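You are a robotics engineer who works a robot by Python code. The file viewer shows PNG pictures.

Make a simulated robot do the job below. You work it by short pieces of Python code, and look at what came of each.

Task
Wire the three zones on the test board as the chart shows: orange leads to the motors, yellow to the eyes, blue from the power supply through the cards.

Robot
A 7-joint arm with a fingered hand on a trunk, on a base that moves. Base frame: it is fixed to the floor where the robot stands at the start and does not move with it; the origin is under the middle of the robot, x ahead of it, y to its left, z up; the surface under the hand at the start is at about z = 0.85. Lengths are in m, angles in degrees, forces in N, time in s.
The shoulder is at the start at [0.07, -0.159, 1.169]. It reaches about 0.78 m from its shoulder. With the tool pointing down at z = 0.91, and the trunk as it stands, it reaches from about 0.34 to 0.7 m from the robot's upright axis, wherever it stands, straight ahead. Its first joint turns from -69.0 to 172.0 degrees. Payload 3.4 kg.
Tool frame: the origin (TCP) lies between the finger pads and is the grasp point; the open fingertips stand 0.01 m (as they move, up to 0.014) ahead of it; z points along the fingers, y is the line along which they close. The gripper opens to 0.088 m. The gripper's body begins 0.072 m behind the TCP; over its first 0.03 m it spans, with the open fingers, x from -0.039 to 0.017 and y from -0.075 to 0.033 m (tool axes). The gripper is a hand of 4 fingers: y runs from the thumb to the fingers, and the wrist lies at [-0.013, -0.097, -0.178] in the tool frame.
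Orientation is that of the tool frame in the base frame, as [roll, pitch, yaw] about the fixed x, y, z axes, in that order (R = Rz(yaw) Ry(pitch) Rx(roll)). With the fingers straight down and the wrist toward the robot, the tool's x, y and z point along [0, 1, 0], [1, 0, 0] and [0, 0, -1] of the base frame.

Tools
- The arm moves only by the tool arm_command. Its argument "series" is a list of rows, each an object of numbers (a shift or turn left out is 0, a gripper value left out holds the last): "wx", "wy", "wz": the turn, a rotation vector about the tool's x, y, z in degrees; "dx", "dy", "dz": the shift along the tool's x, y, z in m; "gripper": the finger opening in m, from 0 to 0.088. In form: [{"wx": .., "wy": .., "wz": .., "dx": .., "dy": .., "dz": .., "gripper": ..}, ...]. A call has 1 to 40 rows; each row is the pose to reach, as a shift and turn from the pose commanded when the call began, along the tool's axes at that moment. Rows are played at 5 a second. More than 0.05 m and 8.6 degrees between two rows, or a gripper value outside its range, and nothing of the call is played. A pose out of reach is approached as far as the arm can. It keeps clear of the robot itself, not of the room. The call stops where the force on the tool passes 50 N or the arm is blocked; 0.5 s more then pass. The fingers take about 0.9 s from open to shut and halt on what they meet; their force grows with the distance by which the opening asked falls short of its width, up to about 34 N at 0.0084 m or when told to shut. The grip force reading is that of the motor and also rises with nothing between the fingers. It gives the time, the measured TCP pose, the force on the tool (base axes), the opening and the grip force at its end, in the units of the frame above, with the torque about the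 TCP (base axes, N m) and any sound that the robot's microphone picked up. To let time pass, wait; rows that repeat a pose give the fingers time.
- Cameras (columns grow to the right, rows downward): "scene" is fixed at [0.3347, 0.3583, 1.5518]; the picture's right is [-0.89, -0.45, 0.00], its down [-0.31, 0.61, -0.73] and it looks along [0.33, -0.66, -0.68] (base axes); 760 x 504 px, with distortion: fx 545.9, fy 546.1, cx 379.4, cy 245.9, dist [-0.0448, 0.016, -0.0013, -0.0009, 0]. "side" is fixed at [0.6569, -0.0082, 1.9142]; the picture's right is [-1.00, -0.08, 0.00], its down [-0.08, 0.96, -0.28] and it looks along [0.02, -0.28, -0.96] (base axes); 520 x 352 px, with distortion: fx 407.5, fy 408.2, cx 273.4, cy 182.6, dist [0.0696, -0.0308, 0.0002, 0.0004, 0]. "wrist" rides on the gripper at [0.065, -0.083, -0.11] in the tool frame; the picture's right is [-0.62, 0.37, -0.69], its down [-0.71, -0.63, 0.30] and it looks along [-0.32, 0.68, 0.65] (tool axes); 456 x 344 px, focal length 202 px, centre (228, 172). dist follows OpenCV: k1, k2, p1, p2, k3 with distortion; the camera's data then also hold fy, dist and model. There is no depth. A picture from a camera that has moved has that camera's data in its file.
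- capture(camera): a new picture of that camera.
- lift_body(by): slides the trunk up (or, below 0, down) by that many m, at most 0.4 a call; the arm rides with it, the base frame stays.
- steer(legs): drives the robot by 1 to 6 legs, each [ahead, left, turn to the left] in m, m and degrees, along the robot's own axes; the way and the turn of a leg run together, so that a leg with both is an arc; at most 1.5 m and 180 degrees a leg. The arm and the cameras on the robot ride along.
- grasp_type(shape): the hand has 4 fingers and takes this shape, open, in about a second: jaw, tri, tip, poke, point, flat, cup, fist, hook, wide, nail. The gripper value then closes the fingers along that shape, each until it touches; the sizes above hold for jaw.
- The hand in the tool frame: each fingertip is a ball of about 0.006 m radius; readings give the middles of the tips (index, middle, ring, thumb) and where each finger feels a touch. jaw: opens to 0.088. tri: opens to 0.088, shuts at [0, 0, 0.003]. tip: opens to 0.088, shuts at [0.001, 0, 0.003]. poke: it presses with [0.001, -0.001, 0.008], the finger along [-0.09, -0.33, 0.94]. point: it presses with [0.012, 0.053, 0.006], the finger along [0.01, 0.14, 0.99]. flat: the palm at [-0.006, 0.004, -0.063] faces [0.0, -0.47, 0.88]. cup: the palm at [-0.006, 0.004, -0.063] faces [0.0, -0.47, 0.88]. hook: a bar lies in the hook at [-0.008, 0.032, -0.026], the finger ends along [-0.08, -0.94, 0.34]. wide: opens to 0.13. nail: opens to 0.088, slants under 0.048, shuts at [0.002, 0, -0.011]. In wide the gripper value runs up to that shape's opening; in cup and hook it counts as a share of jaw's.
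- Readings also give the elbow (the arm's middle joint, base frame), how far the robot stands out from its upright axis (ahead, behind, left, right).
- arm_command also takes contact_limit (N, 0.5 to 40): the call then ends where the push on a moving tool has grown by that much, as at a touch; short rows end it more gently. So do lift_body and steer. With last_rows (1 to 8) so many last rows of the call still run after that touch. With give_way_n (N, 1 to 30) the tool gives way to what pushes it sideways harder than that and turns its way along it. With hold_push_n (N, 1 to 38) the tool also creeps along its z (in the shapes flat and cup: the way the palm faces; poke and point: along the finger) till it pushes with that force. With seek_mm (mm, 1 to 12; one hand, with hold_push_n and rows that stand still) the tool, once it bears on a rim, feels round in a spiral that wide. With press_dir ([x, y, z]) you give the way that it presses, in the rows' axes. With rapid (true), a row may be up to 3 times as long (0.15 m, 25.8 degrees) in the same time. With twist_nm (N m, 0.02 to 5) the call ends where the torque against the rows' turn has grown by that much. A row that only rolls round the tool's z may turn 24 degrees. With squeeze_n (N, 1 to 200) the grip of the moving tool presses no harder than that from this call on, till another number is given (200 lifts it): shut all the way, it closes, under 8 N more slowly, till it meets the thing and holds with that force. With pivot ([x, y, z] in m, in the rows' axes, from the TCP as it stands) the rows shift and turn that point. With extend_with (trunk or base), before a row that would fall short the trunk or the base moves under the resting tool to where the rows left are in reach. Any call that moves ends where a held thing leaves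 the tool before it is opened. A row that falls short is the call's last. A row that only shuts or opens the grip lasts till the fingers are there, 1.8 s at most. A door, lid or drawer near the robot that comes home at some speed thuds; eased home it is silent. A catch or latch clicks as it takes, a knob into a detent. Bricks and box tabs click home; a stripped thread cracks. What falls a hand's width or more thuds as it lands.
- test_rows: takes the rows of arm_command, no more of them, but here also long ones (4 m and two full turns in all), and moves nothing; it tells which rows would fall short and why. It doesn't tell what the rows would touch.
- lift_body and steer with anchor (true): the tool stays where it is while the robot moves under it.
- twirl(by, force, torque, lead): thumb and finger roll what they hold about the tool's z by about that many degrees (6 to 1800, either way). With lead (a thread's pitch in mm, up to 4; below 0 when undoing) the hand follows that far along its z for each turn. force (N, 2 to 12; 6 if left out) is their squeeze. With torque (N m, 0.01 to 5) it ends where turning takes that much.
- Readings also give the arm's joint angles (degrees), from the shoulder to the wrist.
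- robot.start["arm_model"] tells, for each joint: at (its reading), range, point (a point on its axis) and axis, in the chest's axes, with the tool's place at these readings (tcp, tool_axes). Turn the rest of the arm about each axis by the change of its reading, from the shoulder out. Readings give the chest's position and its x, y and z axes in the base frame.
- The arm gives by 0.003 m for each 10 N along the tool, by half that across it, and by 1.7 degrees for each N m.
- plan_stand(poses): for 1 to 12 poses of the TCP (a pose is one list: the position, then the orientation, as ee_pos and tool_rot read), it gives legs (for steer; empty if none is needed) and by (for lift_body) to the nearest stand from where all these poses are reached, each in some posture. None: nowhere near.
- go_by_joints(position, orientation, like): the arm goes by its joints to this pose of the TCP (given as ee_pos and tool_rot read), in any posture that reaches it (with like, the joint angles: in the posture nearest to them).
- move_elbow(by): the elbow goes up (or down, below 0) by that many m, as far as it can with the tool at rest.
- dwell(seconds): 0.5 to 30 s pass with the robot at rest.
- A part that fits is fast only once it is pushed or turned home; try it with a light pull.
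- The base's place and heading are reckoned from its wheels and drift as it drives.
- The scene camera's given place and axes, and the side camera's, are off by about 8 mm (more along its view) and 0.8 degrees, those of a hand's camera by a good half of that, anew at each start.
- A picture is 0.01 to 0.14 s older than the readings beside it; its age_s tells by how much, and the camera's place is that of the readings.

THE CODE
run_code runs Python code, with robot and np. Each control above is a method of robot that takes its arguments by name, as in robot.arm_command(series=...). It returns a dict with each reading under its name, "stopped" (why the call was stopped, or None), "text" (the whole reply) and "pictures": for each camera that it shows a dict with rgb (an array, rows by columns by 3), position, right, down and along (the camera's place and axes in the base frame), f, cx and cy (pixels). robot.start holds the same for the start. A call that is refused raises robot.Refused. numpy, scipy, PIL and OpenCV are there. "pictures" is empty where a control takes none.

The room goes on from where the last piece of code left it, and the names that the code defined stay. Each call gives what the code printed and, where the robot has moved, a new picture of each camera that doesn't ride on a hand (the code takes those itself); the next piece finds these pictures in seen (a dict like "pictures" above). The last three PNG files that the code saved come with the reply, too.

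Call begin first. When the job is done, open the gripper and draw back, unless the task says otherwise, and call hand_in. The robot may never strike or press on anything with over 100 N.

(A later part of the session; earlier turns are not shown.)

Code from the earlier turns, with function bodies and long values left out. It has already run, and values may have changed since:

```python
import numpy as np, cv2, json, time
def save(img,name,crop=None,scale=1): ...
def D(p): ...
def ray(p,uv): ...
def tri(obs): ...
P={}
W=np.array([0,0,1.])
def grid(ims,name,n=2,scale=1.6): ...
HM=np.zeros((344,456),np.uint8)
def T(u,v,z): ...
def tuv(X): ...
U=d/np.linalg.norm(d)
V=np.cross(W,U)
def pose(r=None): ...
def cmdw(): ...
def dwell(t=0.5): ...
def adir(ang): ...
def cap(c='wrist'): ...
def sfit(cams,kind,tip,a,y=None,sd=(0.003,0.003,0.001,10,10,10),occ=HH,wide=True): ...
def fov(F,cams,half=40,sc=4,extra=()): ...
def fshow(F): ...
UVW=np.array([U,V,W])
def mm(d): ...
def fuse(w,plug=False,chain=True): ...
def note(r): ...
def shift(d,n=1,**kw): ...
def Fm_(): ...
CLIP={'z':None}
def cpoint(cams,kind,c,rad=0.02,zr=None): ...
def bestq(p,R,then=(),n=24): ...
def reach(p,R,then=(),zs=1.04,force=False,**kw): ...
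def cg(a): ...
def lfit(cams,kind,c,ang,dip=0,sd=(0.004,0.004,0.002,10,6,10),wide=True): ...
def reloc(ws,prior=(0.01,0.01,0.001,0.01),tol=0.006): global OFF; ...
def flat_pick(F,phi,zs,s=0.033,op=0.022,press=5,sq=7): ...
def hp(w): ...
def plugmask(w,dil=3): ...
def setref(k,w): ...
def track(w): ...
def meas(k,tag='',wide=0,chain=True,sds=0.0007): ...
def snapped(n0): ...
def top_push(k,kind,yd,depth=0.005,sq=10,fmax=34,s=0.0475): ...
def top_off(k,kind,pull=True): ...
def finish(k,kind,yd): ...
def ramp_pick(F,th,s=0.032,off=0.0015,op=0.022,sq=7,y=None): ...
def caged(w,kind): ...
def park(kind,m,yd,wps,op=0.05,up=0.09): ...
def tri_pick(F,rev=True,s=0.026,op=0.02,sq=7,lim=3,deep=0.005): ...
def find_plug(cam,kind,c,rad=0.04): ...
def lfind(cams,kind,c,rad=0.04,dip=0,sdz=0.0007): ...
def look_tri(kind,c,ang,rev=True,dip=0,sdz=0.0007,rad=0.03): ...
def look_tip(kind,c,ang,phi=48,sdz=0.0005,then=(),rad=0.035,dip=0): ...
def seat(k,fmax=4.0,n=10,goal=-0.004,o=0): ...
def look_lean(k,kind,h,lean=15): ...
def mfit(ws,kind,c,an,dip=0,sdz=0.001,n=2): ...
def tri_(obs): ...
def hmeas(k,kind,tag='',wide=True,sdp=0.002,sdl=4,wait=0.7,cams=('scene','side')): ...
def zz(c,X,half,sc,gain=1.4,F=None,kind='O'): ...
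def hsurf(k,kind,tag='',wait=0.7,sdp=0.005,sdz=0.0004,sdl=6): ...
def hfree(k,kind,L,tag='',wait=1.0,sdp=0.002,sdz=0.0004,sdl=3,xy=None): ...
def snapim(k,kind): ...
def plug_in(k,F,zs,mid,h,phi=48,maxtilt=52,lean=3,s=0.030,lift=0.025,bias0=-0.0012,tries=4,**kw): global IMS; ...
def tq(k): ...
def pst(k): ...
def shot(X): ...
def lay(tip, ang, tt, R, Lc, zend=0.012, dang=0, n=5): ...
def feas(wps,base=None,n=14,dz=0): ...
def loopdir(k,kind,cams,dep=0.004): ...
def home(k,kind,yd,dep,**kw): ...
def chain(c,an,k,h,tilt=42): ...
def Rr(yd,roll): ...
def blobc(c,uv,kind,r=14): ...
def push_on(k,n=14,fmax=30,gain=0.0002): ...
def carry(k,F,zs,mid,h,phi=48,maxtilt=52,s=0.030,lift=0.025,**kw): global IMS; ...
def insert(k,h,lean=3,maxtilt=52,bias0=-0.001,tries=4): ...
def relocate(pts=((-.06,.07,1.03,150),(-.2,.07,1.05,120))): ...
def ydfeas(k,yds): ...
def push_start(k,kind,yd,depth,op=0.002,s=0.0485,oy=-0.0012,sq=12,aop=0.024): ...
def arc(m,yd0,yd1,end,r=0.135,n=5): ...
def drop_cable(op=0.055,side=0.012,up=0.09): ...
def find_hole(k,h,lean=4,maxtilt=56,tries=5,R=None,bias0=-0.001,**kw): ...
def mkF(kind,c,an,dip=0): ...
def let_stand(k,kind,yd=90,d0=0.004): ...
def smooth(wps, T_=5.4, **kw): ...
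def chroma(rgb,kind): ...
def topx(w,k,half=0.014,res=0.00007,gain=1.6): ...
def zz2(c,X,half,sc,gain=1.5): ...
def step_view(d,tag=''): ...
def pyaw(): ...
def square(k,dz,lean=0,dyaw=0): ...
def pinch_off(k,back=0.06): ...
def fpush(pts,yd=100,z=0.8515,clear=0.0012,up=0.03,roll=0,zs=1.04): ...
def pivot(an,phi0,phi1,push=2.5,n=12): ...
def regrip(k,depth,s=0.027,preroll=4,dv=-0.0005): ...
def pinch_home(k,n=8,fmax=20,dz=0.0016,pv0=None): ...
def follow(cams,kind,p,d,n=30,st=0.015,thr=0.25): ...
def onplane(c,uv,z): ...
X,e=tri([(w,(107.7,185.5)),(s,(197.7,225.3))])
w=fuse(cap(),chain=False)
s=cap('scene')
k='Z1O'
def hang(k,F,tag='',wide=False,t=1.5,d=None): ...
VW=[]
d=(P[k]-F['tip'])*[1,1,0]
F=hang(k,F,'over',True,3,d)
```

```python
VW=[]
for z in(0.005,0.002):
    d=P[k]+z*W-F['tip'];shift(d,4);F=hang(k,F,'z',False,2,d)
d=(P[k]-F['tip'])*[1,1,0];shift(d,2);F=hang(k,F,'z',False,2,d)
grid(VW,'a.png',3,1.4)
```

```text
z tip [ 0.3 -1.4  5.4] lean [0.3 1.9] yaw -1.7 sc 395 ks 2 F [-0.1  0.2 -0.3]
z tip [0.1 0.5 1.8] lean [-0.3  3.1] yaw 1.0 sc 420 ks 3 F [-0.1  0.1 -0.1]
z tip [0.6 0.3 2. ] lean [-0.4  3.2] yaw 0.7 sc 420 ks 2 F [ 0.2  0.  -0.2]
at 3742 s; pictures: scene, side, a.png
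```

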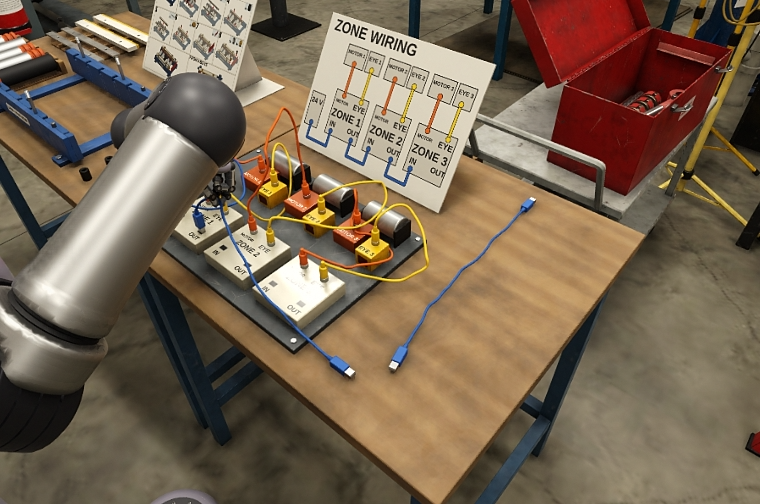

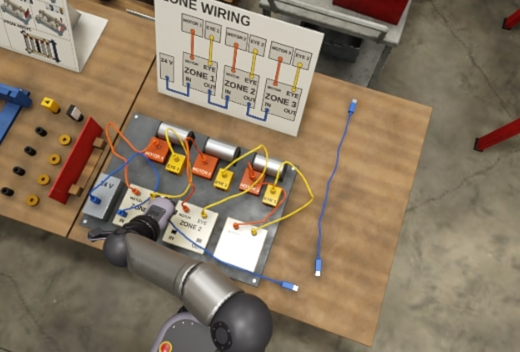

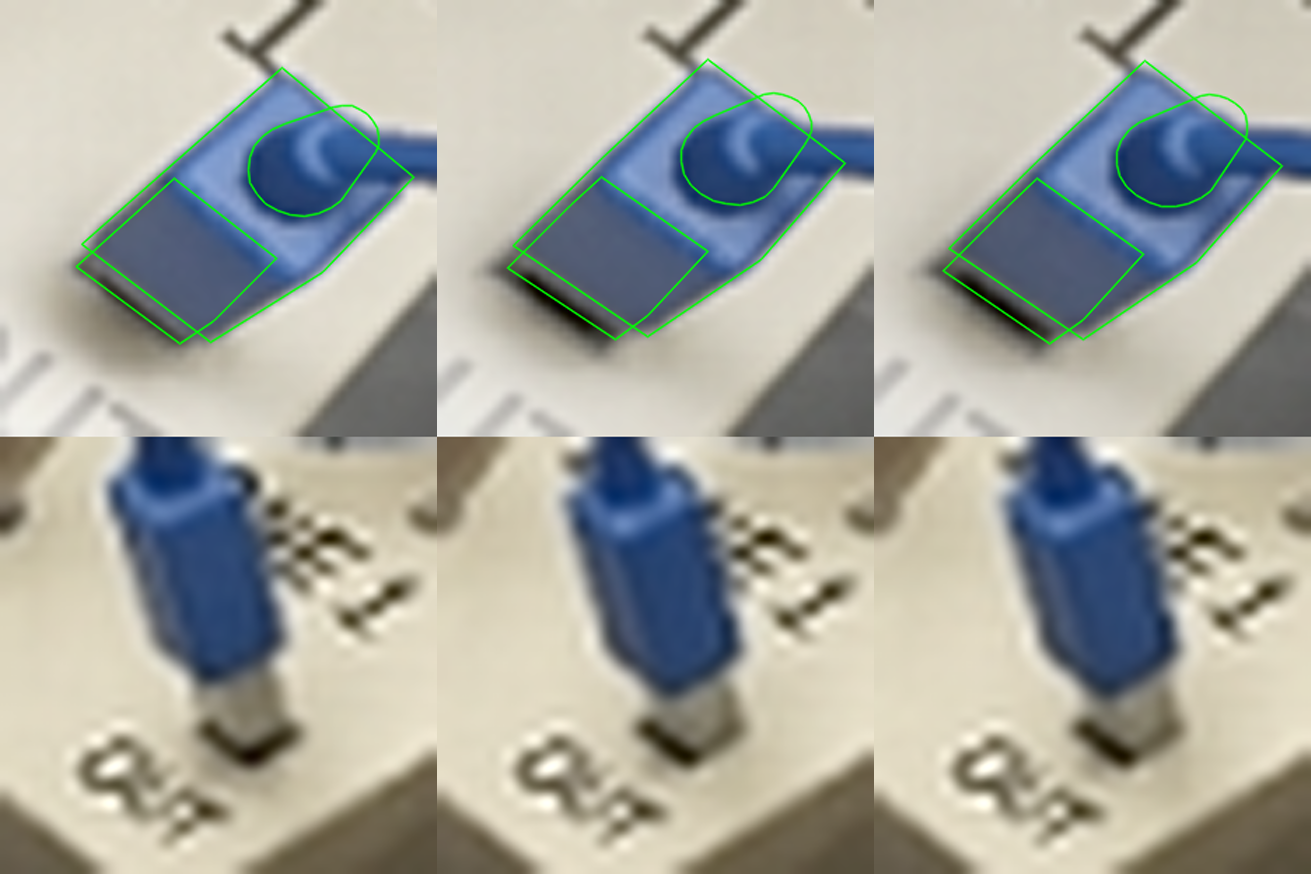

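```python
VW=[]
d=-0.0014*V-0.0003*U;shift(d,2);F=hang(k,F,'c',False,2,d)
for i in range(2):
    d=-0.0025*W;shift(d,3);F=hang(k,F,'dn',False,1,d*0.7)
grid(VW,'a.png',3,1.4)
```

```text
c tip [ 0.5 -1.1  2.6] lean [-0.8  3.3] yaw 1.1 sc 419 ks 2 F [ 0.1 -0.1 -0. ]
dn tip [-2.   0.9  3.4] lean [-0.3 -0.1] yaw 5.5 sc 277 ks 4 F [ 0.1  0.  -0.3]
dn tip [-3.3  1.6  3.8] lean [-1.2 -2.9] yaw 10.0 sc 319 ks 4 F [-0.1  0.3 -0. ]
at 3748 s; pictures: scene, side, a.png
```

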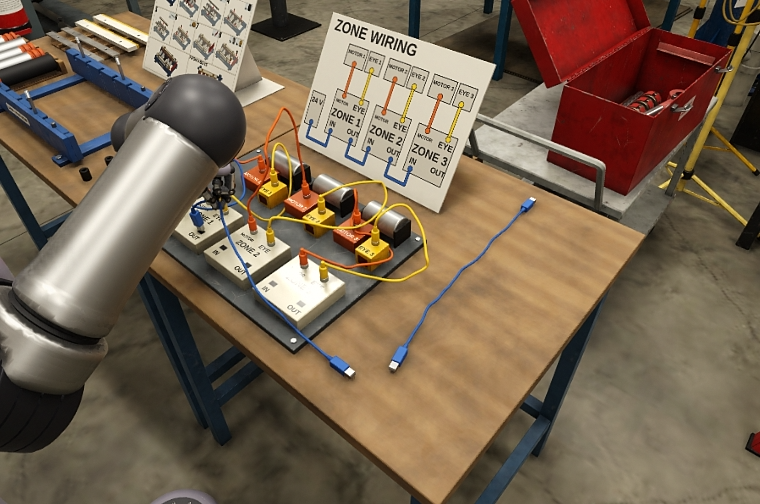

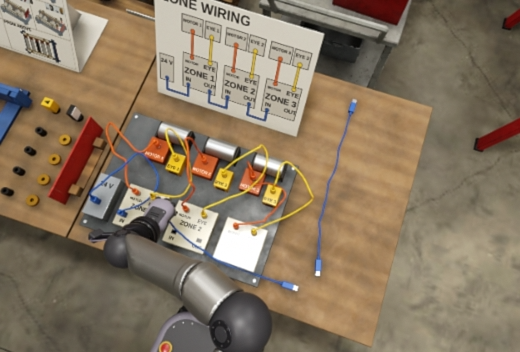

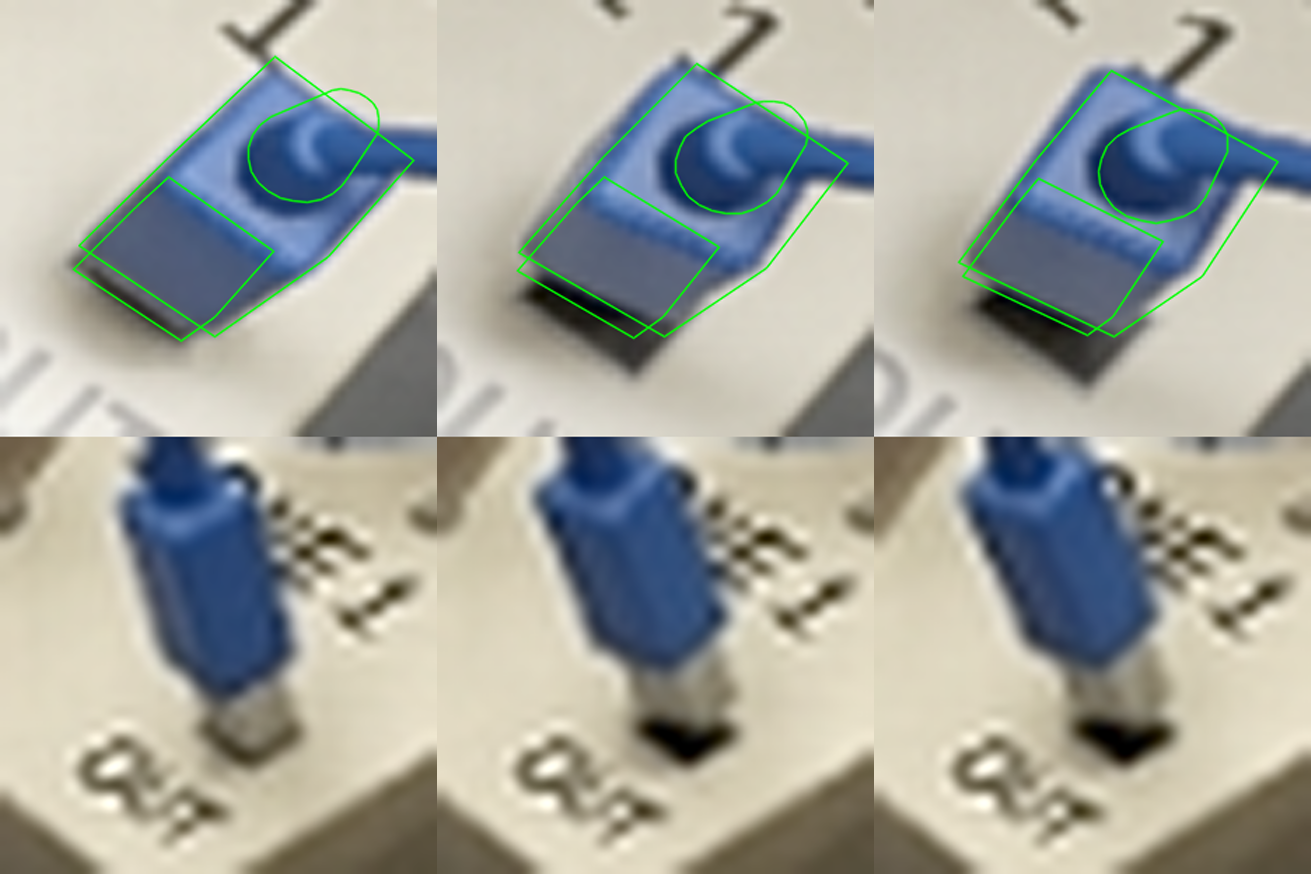

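```python
VW=[]
d=0.008*W;shift(d,4);F=hang(k,dict(F,tip=P[k]+0.004*W,a=-W,y=U),'up',True,4)
grid(VW,'a.png',1,1.4)
```

```text
up tip [-0.1 -1.3  3.5] lean [0.3 1.3] yaw 25.6 sc 378 ks 2 F [ 0.1  0.  -0.2]
at 3753 s; pictures: scene, side, a.png
```

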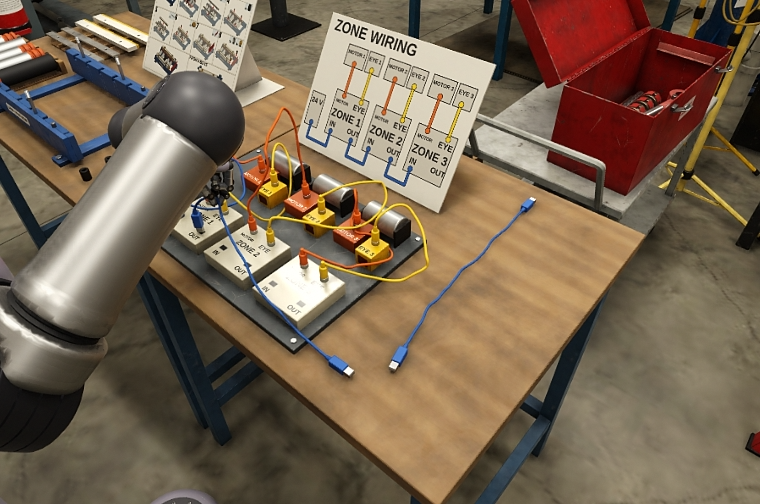

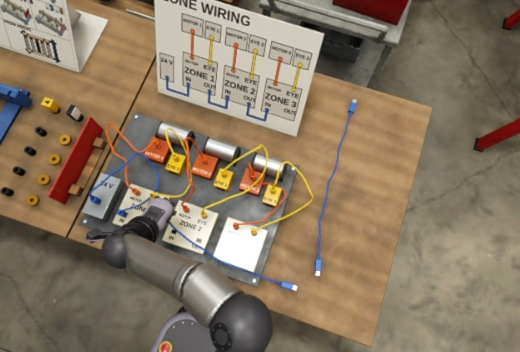

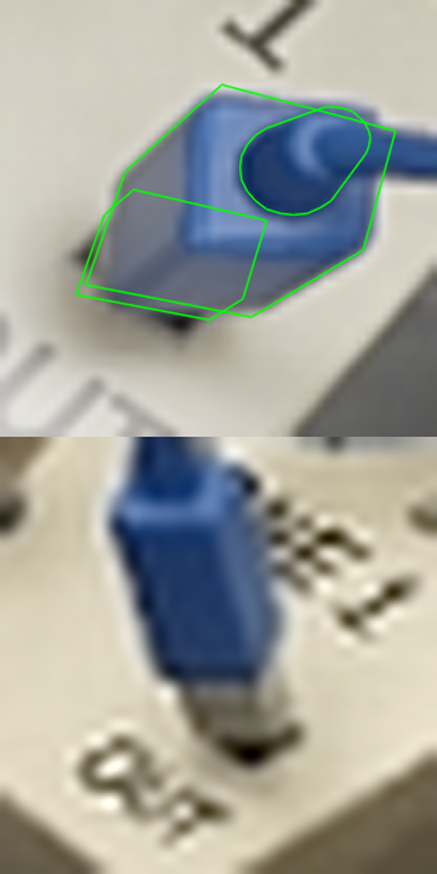

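```python
VW=[]
d=0.020*V+0.002*U;shift(d,8);note(dwell(2));d2=-0.008*W;shift(d2,8);F=hang(k,dict(F,tip=P[k]+0.019*V,y=adir(30)),'set',True,1)
for i in range(3):
    d=-0.006*V;shift(d,5);F=hang(k,F,'drag',True,0.5)
grid(VW,'a.png',4,1.1)
```

```text
set tip [ 1.5 19.4  3.3] lean [-5.6  0.2] yaw 36.2 sc 342 ks 3 F [-0.2 -0.1  0.2]
drag tip [ 1.6 19.1  3.7] lean [-8.4 -4.6] yaw 35.6 sc 367 ks 3 F [0.1 0.  0. ]
drag tip [ 1.7 18.2  3.8] lean [ -7.2 -10.2] yaw 35.7 sc 354 ks 3 F [ 0.2 -0.3 -0.4]
drag tip [-0.8 12.4  4. ] lean [ -3.7 -11.2] yaw 23.9 sc 376 ks 3 F [-0.2 -0.   0.1]
at 3766 s; pictures: scene, side, a.png
```

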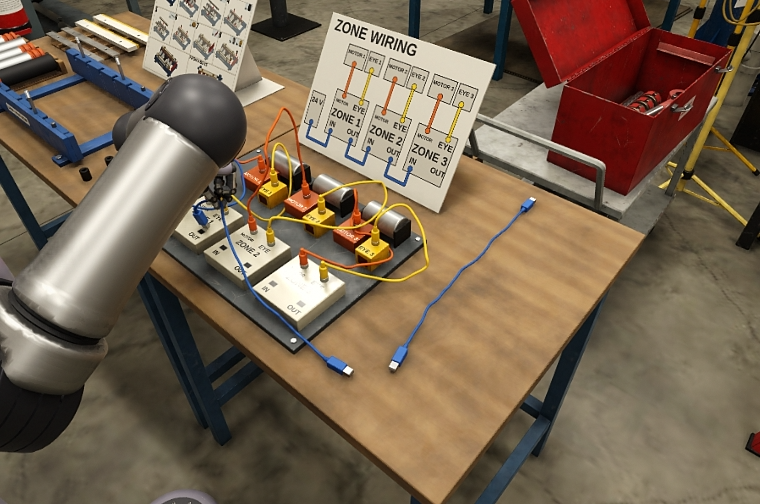

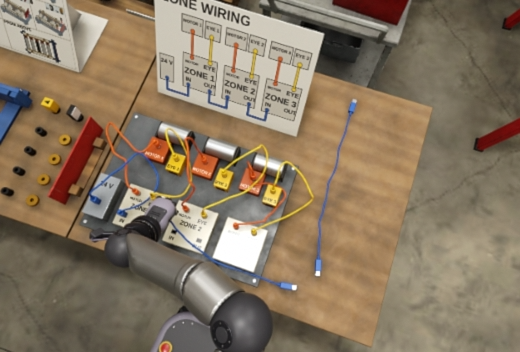

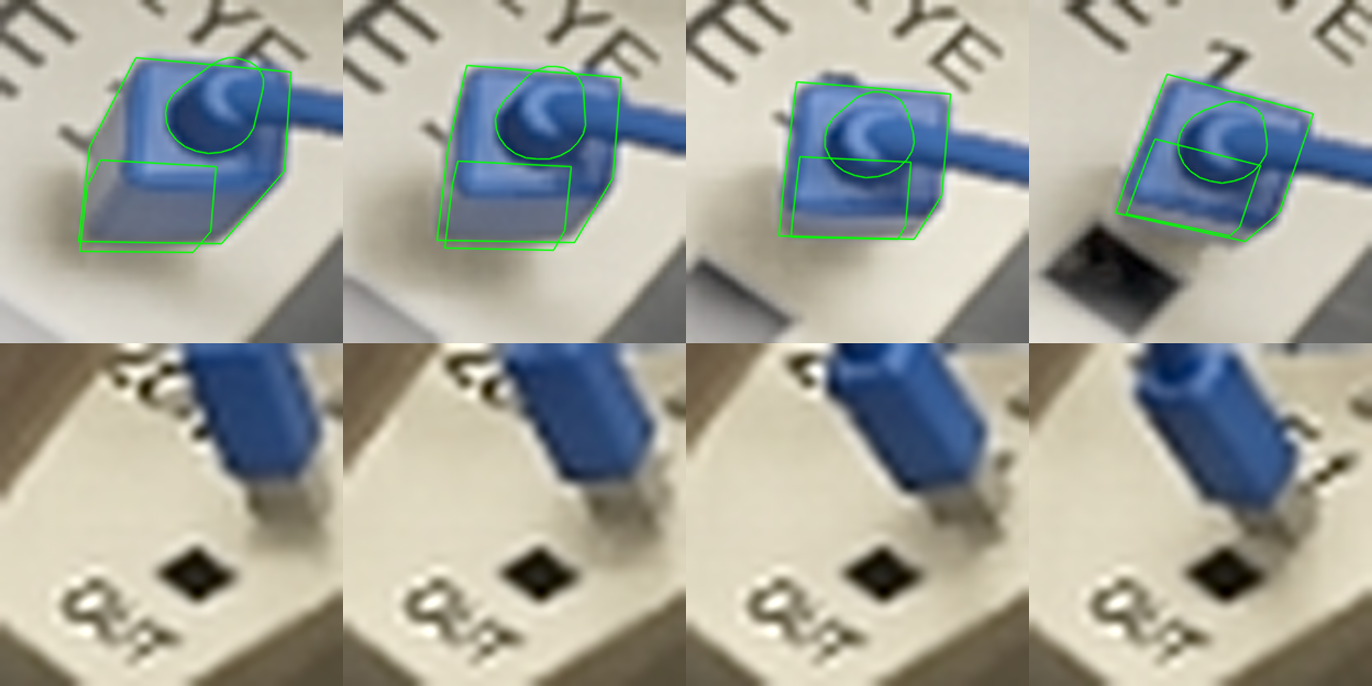

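```python
VW=[]
for i in range(4):
    bu=(F['tip']-F['a']*0.047-P[k])@U
    d=-0.003*V-np.clip((bu-0.0005)*0.8,-.003,.003)*U;shift(d,4);F=hang(k,F,'drag',True,0.5,d*0.5)
grid(VW,'a.png',4,1.1)
```

```text
drag tip [ 0.2 11.6  4.1] lean [ -2.  -13.7] yaw 22.9 sc 358 ks 3 F [ 0.2 -0.1 -0.2]
drag tip [1.1 7.5 3.8] lean [ -1.3 -12. ] yaw 18.8 sc 365 ks 3 F [ 0.3  0.1 -0.2]
drag tip [1.7 0.4 2.2] lean [ 0.4 -9. ] yaw 35.8 sc 357 ks 3 F [ 0.   0.3 -0. ]
drag tip [ 1.8 -0.1  2.2] lean [ -1.2 -10.1] yaw 39.5 sc 362 ks 3 F [0.2 0.1 0.2]
at 3772 s; pictures: scene, side, a.png
```

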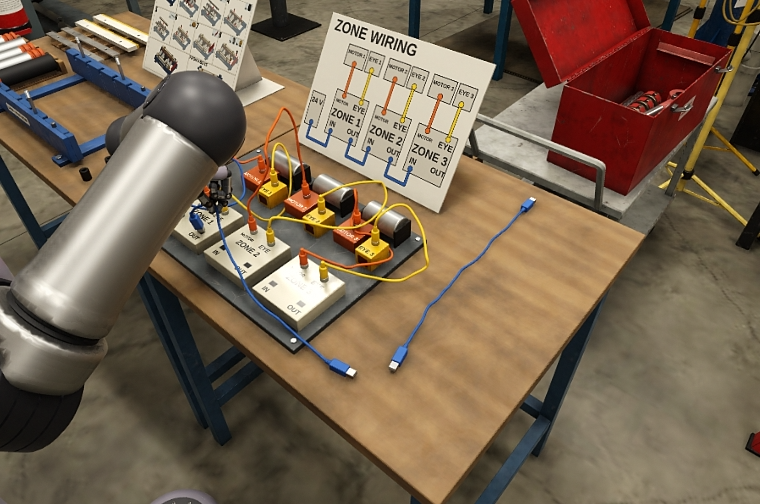

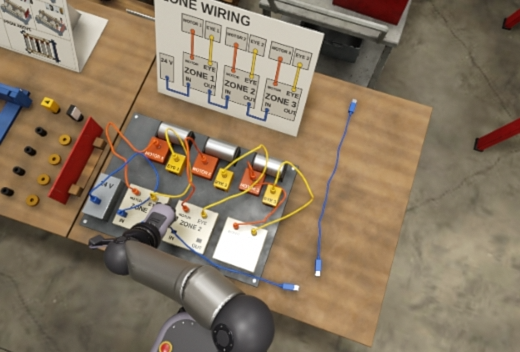

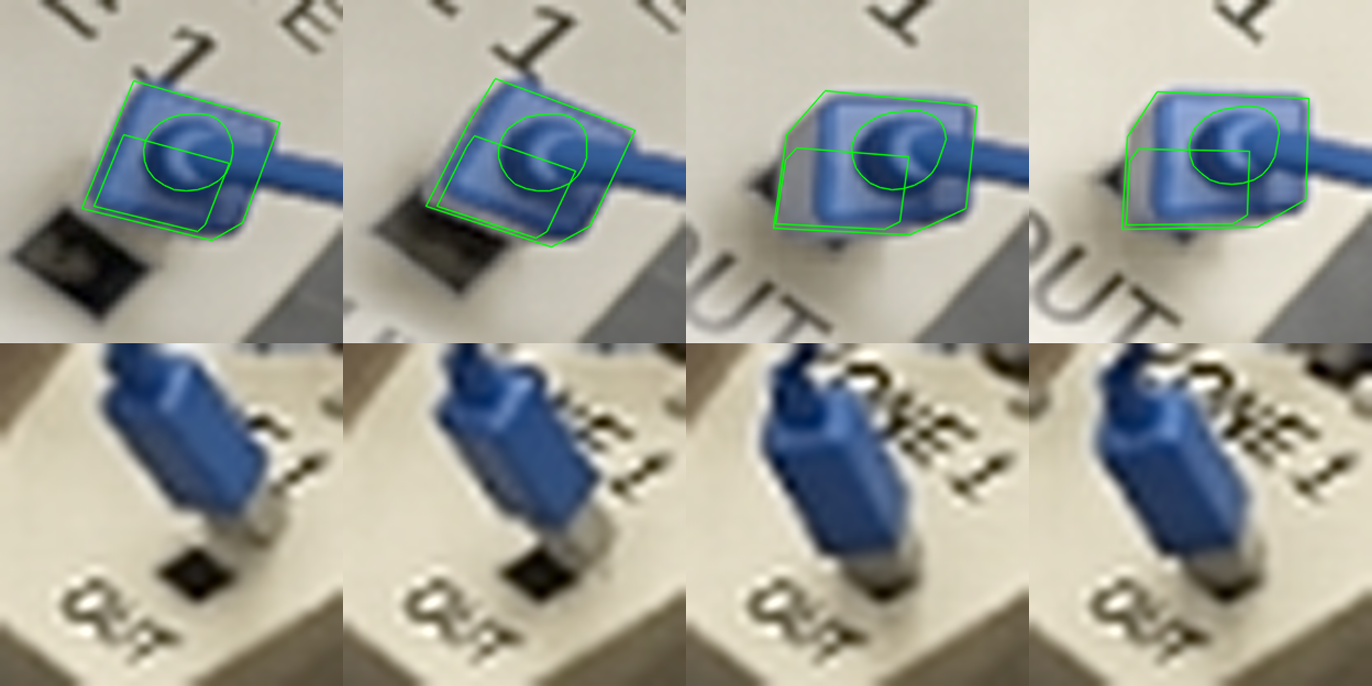

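```python
VW=[]
for d in([-.002,-.004,-.003],[-.001,-.004,-.003],[0,-.004,-.003]):
    d=UVW.T@np.array(d);shift(d,4);F=hang(k,F,'lean',True,0.5)
grid(VW,'a.png',3,1.3)
```

```text
lean tip [-0.5  0.9  2. ] lean [ -1.6 -17.4] yaw 44.5 sc 374 ks 2 F [ 0.3 -0.4  0.1]
lean tip [-0.7  0.6  2.9] lean [ -3.5 -20.8] yaw 44.7 sc 363 ks 2 F [0.5 0.1 0.1]
lean tip [ 1.4 -1.   4.9] lean [ -6.3 -25.7] yaw 44.5 sc 375 ks 2 F [ 0.1 -0.2 -0.4]
at 3777 s; pictures: scene, side, a.png
```

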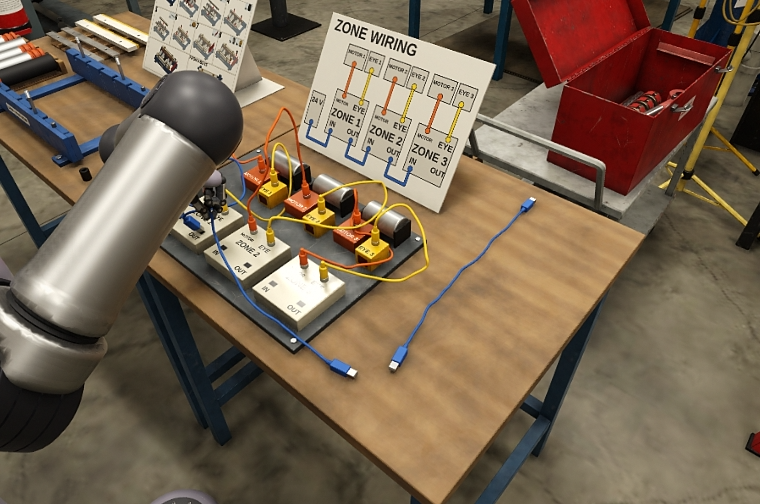

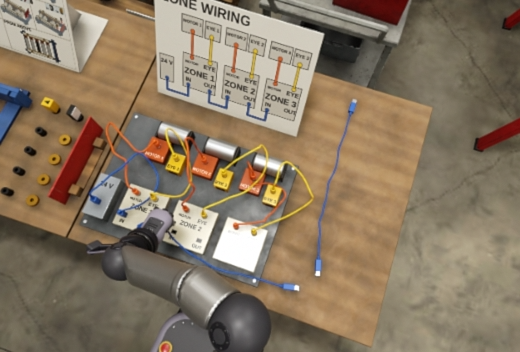

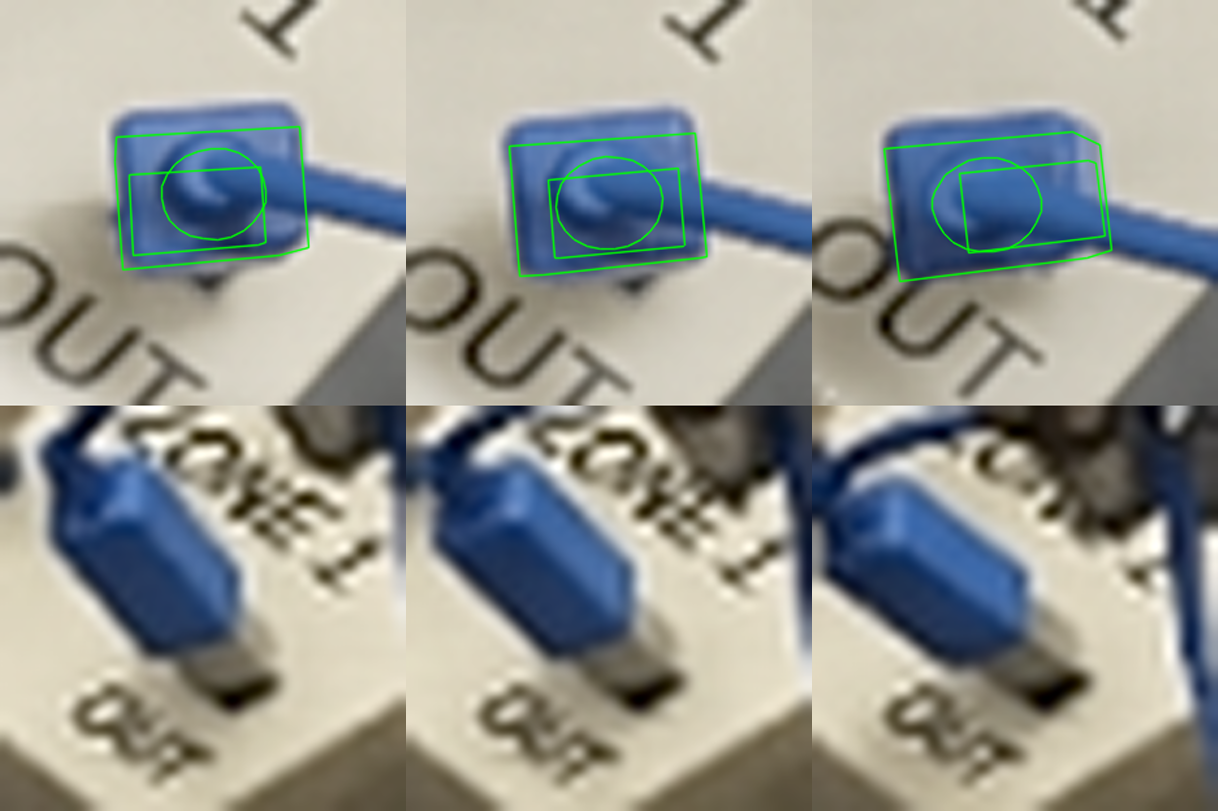

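```python
VW=[]
shift(UVW.T@np.array([.001,.012,.012]),6);shift(UVW.T@np.array([0,.008,.012]),6);F=hang(k,dict(F,tip=P[k]+0.009*W,a=-W),'up',True,3)
OFFH=F['tip']-pose()[0];print(mm(OFFH),tuv(pose()[0]))
def hfree_(F,tag,t=1.5,d=0,wide=True):
    note(dwell(t));w=fuse(cap(),chain=False);s=cap('scene')
    F=sfit([w,s],'B',F['tip']+d,F['a'],F['y'],sd=(.003,.003,.002,5,5,15),occ=HM,wide=wide)
    yw=(np.degrees(np.arctan2(F['y']@V,F['y']@U))+90)%180-90
    print(tag,'tip',tuv(F['tip']),'lean',np.round(-np.degrees(UVW[:2]@F['a']),1),'yaw %.1f'%yw,'sc %.0f'%F['sc'],'F',np.round(Fm_(),1))
    VW.append(np.vstack([cv2.resize(fov(F,[w],26,6),(312,312)),cv2.resize(zz2(s,F['c'],20,8,1.3),(312,312))]));return F
d=T(-.300,.003,0)-F['tip'];d[2]=0;shift(d,14);note(dwell(2));d2=(0.878-F['tip'][2])*W;shift(d2,8,contact_limit=2.5);F=hfree_(F,'front',1.5,d+d2)
shift(0.022*V,10);F=hfree_(F,'press',1,0.010*V)
grid(VW,'a.png',3,1.3)
```

```text
up tip [ 3.8 -2.3 12. ] lean [ 2.8 -2.5] yaw 49.7 sc 276 ks 2 F [ 0.   0.1 -0.2]
[-56.  -18.5 -89.5] [-0.2376  0.0621  0.9927]
front tip [-0.3007  0.0021  0.8776] lean [0.5 1.6] yaw 2.2 sc 217 F [ 0.1 -0.1 -0.2]
press tip [-0.2987  0.008   0.8782] lean [-1.3 11.2] yaw 2.2 sc 324 F [ 0.1  0.  -0.2]
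at 3796 s; pictures: scene, side, a.png
```

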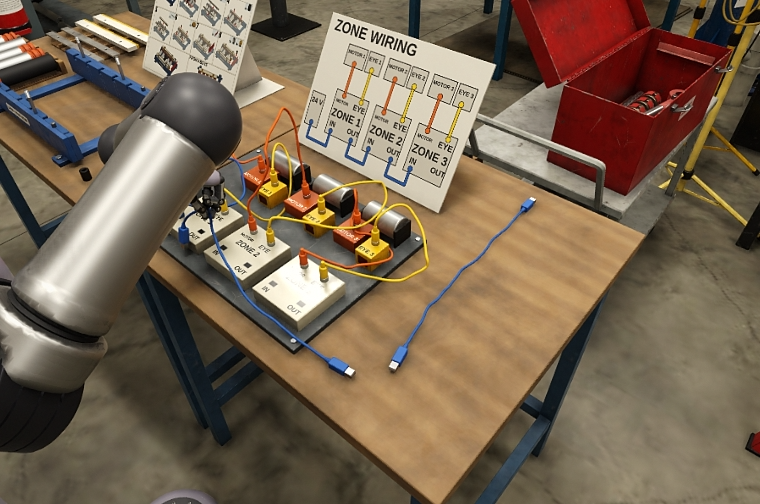

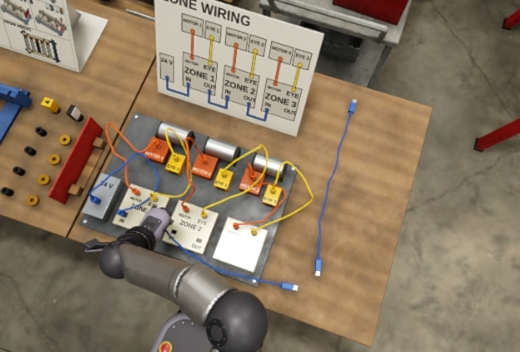

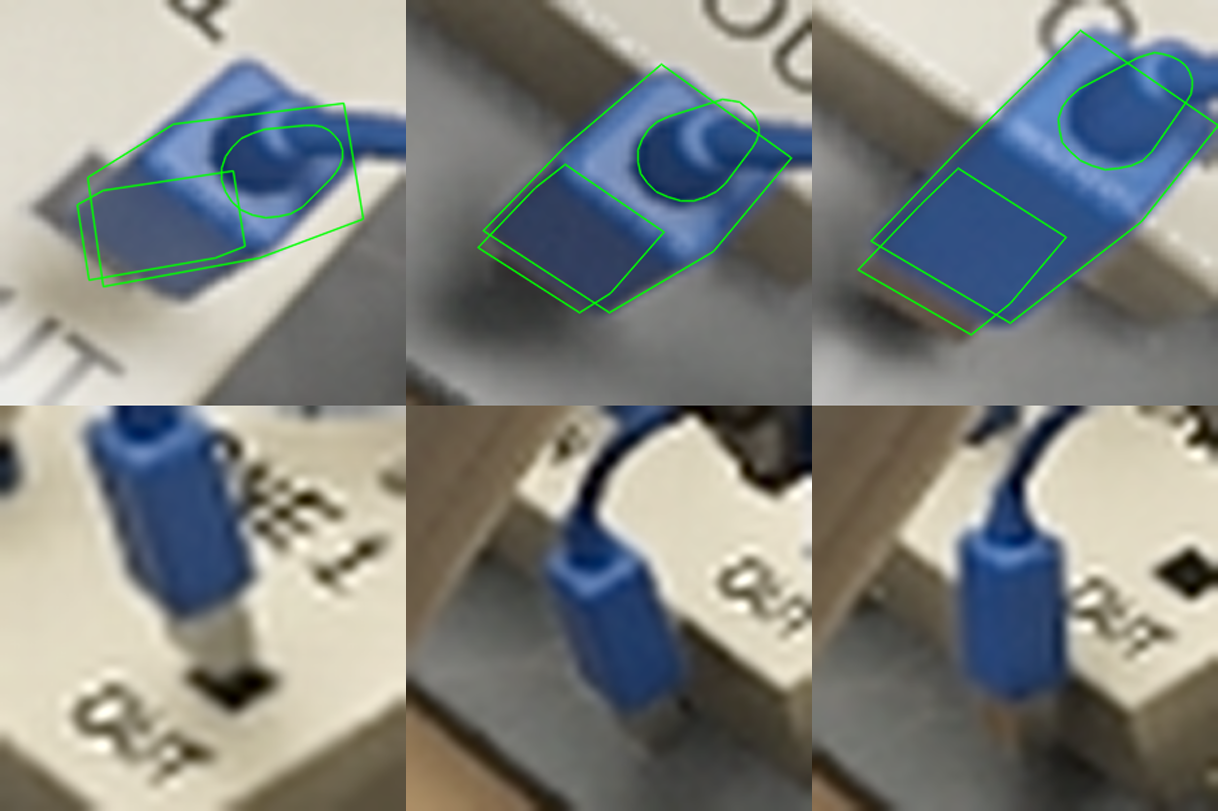

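```python
VW=[]
shift(-0.014*V,10);note(dwell(1));shift(0.024*W,16);F=hfree_(dict(F,tip=T(-.299,.010,.901),a=-W),'up',1.5,0)
d=(P[k]+0.009*V-F['tip'])*[1,1,0];smooth([(cmdw()[0]+d,cmdw()[1])],5);F=hang(k,F,'over',False,3,d)
def wfit(k,F,z=None,sda=0.3,sdz=0.002,wide=False,w=None):
    w=w or LASTW();tip=F['tip'].copy()
    if z is not None: tip[2]=P[k][2]+z
    CLIP['z']=P[k][2]
    try: G=sfit([w],'B',tip,F['a'] if sda>1 else -W,F['y'],sd=(.002,.002,sdz,sda,sda,8),occ=HM,wide=wide)
    finally: CLIP['z']=None
    yw=(np.degrees(np.arctan2(G['y']@V,G['y']@U))+90)%180-90
    print('   wrist only: tip',mm(G['tip']-P[k]),'lean',np.round(-np.degrees(UVW[:2]@G['a']),1),'yaw %.1f'%yw,'sc %.0f'%G['sc']);return G
LASTW=lambda:fuse(cap(),chain=False)
G=wfit(k,F);VW.append(np.vstack([cv2.resize(fov(G,[LASTW()],26,6),(312,312))]*2))
grid(VW,'a.png',3,1.3)
```

```text
up tip [-0.2998  0.0109  0.9016] lean [-0.1  0.4] yaw -1.1 sc 389 F [ 0.  -0.3 -0.2]
over tip [ 0.3  7.8 11.4] lean [-0.   1.7] yaw -1.7 sc 414 ks 3 F [ 0.   0.2 -0.2]
   wrist only: tip [ 0.3  8.  11.2] lean [-0.  0.] yaw -2.0 sc 145
at 3813 s; pictures: scene, side, a.png
```

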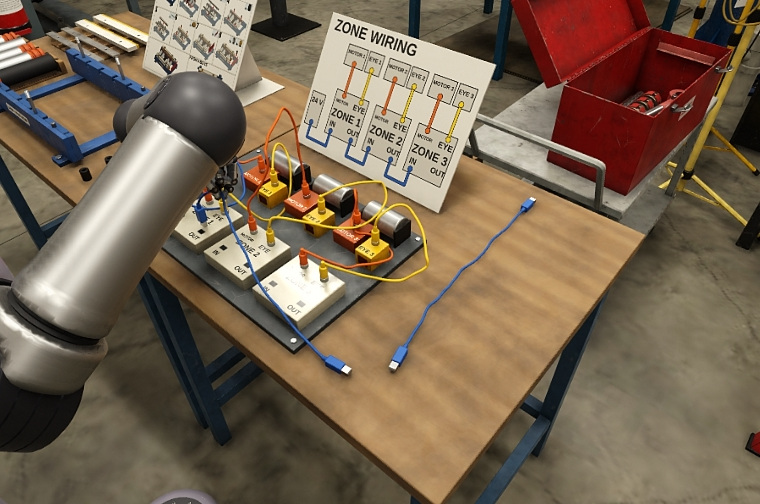

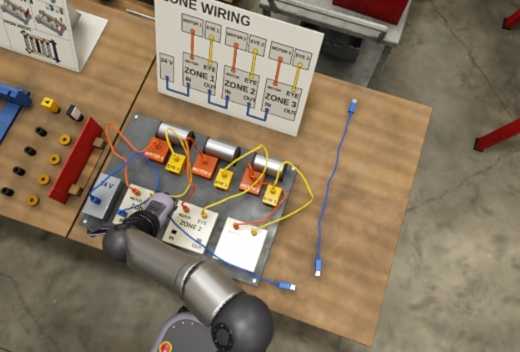

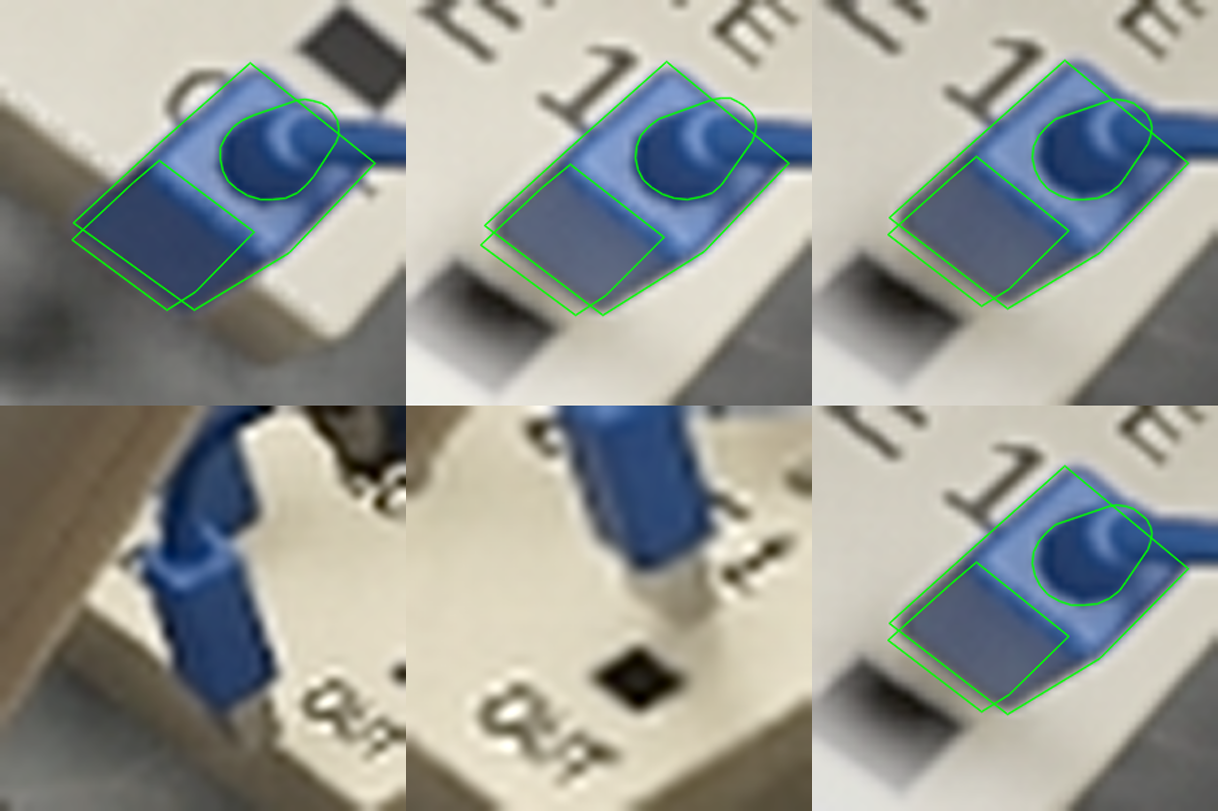

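```python
VW=[]
shift(-0.007*W+0.001*V,8);F=hang(k,F,'dn',False,1.5,-0.007*W+0.001*V)
shift(-0.004*W+0.0007*U,10);F=hang(k,F,'touch',False,0.5,-0.002*W)
for i in range(4):
    bu=(F['tip']-F['a']*0.047-P[k])@U;tu=(F['tip']-P[k])@U
    d=-0.003*V-np.clip((bu+0.5*tu)*0.7,-.002,.002)*U;shift(d,5);F=hang(k,F,'drag',False,0.5,d*0.3)
grid(VW,'a.png',6,0.8)
```

```text
dn tip [1.1 9.5 5.1] lean [-0.5  1.3] yaw -1.4 sc 378 ks 2 F [ 0.3 -0.1 -0.2]
touch tip [0.2 8.7 3.3] lean [-3.9  0.1] yaw -3.6 sc 265 ks 3 F [ 0. -0. -0.]
drag tip [0.5 8.5 3.3] lean [-1.8 -1.4] yaw -0.9 sc 357 ks 3 F [0.  0.  0.2]
drag tip [0.5 8.3 3.4] lean [-0.9 -5. ] yaw 0.7 sc 351 ks 3 F [ 0.  -0.1 -0.1]
drag tip [0.6 7.8 3.4] lean [-1.1 -6.6] yaw -0.3 sc 359 ks 4 F [-0.1  0.2 -0. ]
drag tip [0.1 5.5 3.1] lean [-0.6 -6.4] yaw 0.6 sc 364 ks 4 F [-0.   0.5  0.1]
at 3826 s; pictures: scene, side, a.png
```

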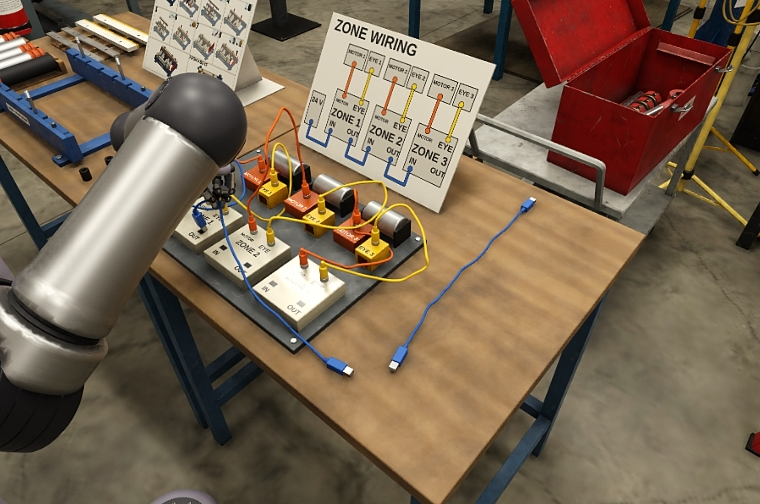

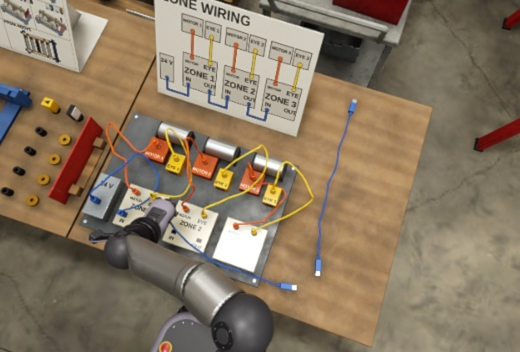

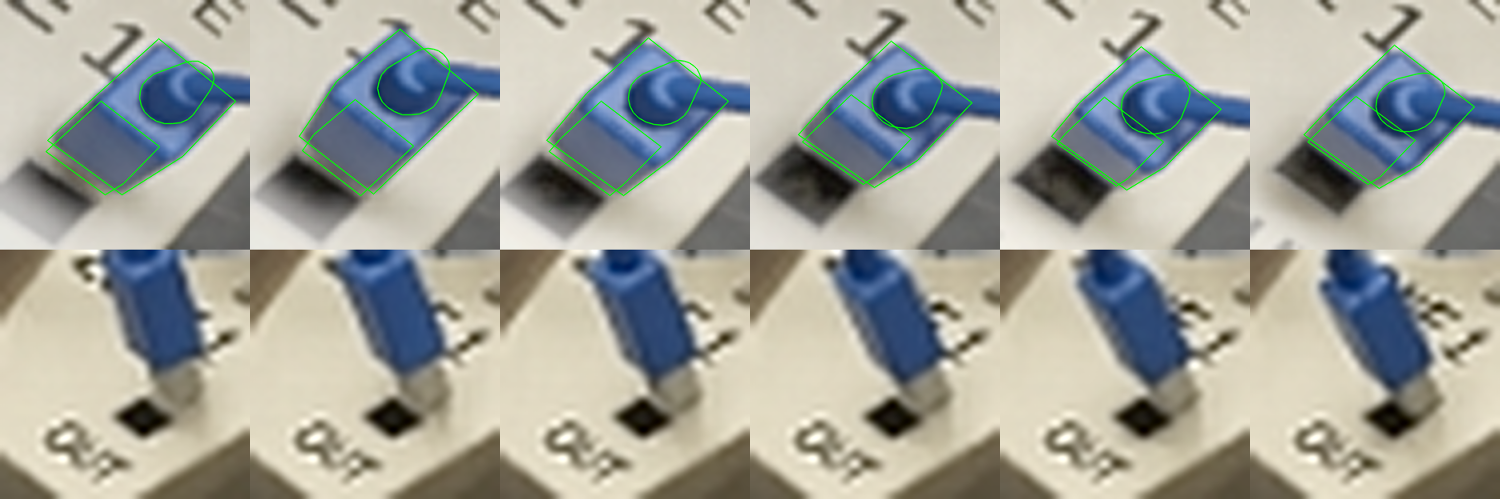

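```python
VW=[]
for i in range(4):
    bu=(F['tip']-F['a']*0.047-P[k])@U;tu=(F['tip']-P[k])@U
    d=-0.002*V-np.clip((bu+0.5*tu)*0.6,-.001,.001)*U;shift(d,5);F=hang(k,F,'drag',False,0.5,d*0.5)
grid(VW,'a.png',4,1.1)
```

```text
drag tip [-0.1 -0.8  2.1] lean [ 1.2 -3.1] yaw -1.9 sc 378 ks 4 F [-0.1 -0.  -0.1]
drag tip [-0.2 -1.2  1.4] lean [ 0.7 -4.3] yaw -1.5 sc 394 ks 4 F [-0.1  0.  -0.1]
drag tip [-0.2 -1.5  1.4] lean [ 0.5 -6.6] yaw -1.0 sc 392 ks 4 F [ 0.1 -0.2 -0.5]
drag tip [-0.3 -1.8  1.4] lean [ 0.  -7.1] yaw -0.8 sc 377 ks 4 F [ 0.3 -0.1 -0.1]
at 3833 s; pictures: scene, side, a.png
```

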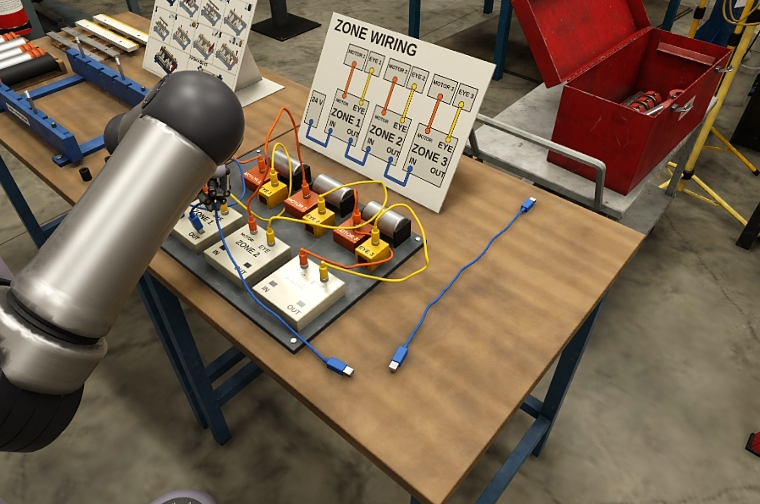

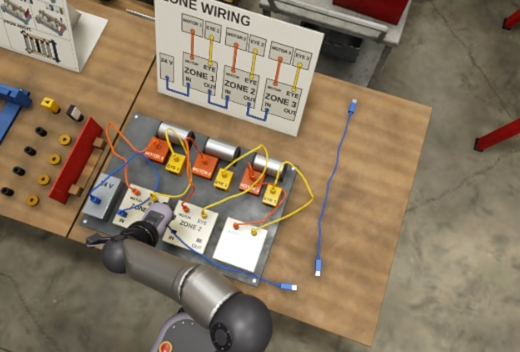

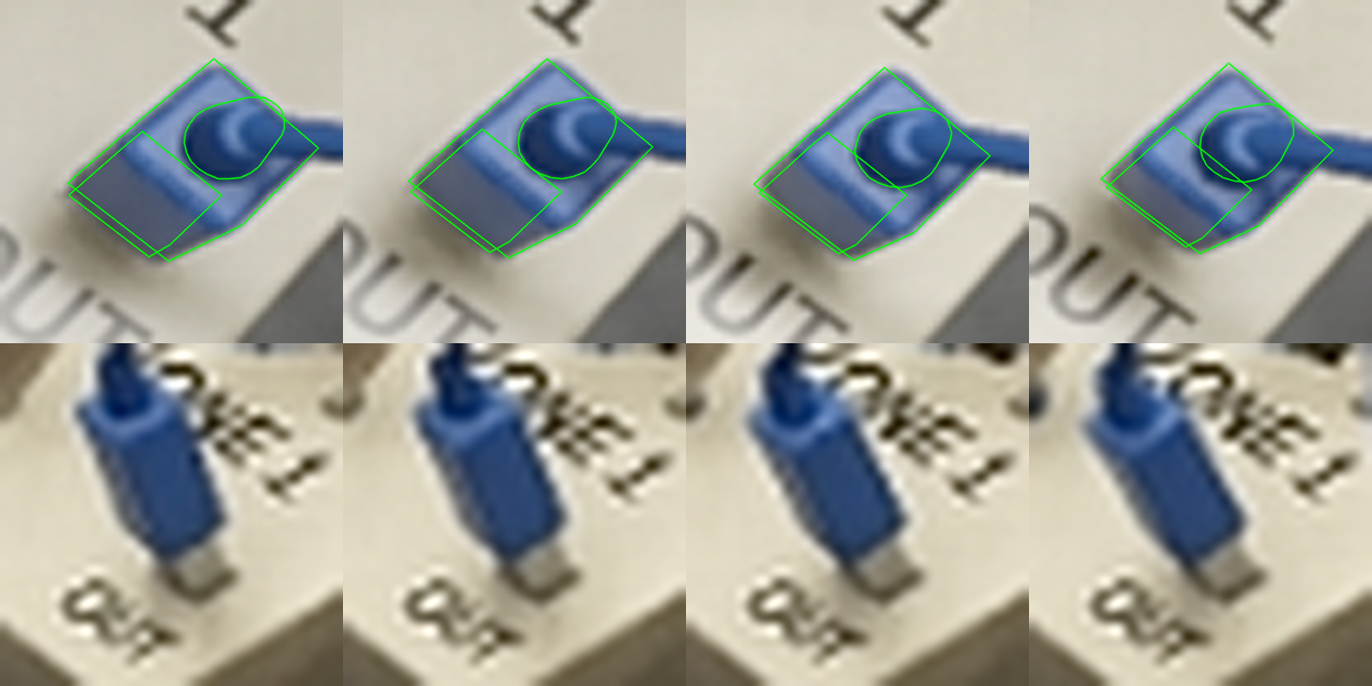

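```python
VW=[]
def sink(k,F,n,dz=0.002,aim=(0,-0.0012)):
    for i in range(n):
        b=UVW@(F['tip']-F['a']*0.047-P[k]);d=-np.clip((b[0]-aim[0])*0.8,-.003,.003)*U-np.clip((b[1]-aim[1])*0.8,-.004,.004)*V-dz*W
        shift(d,5);F=hang(k,F,'sink',False,0.5,d*[0,0,0.5])
    return F
F=sink(k,F,6)
grid(VW,'a.png',6,0.8)
```

```text
sink tip [ 0.1 -1.2  1. ] lean [ 0.9 -6.5] yaw -1.9 sc 390 ks 3 F [ 0.2 -0.2 -0.5]
sink tip [-1.6 -0.6  0.4] lean [-0.2 -4.5] yaw 0.8 sc 346 ks 3 F [ 0.1 -0.  -0.4]
sink tip [-0.3 -1.   0.7] lean [-0.4 -2.5] yaw -1.0 sc 371 ks 4 F [ 0.  -0.1  0.4]
sink tip [ 0.3 -1.2  1.1] lean [-2.8 -0.7] yaw -1.5 sc 384 ks 4 F [-0.4 -0.2 -0.1]
sink tip [ 0.6 -1.4  1.3] lean [-2.4 -0.4] yaw -1.9 sc 377 ks 4 F [ 0.   0.5 -0.4]
sink tip [ 0.7 -1.5  1.8] lean [-3.1 -0.3] yaw -1.0 sc 374 ks 4 F [-0.2  0.5 -0.2]
at 3843 s; pictures: scene, side, a.png
```

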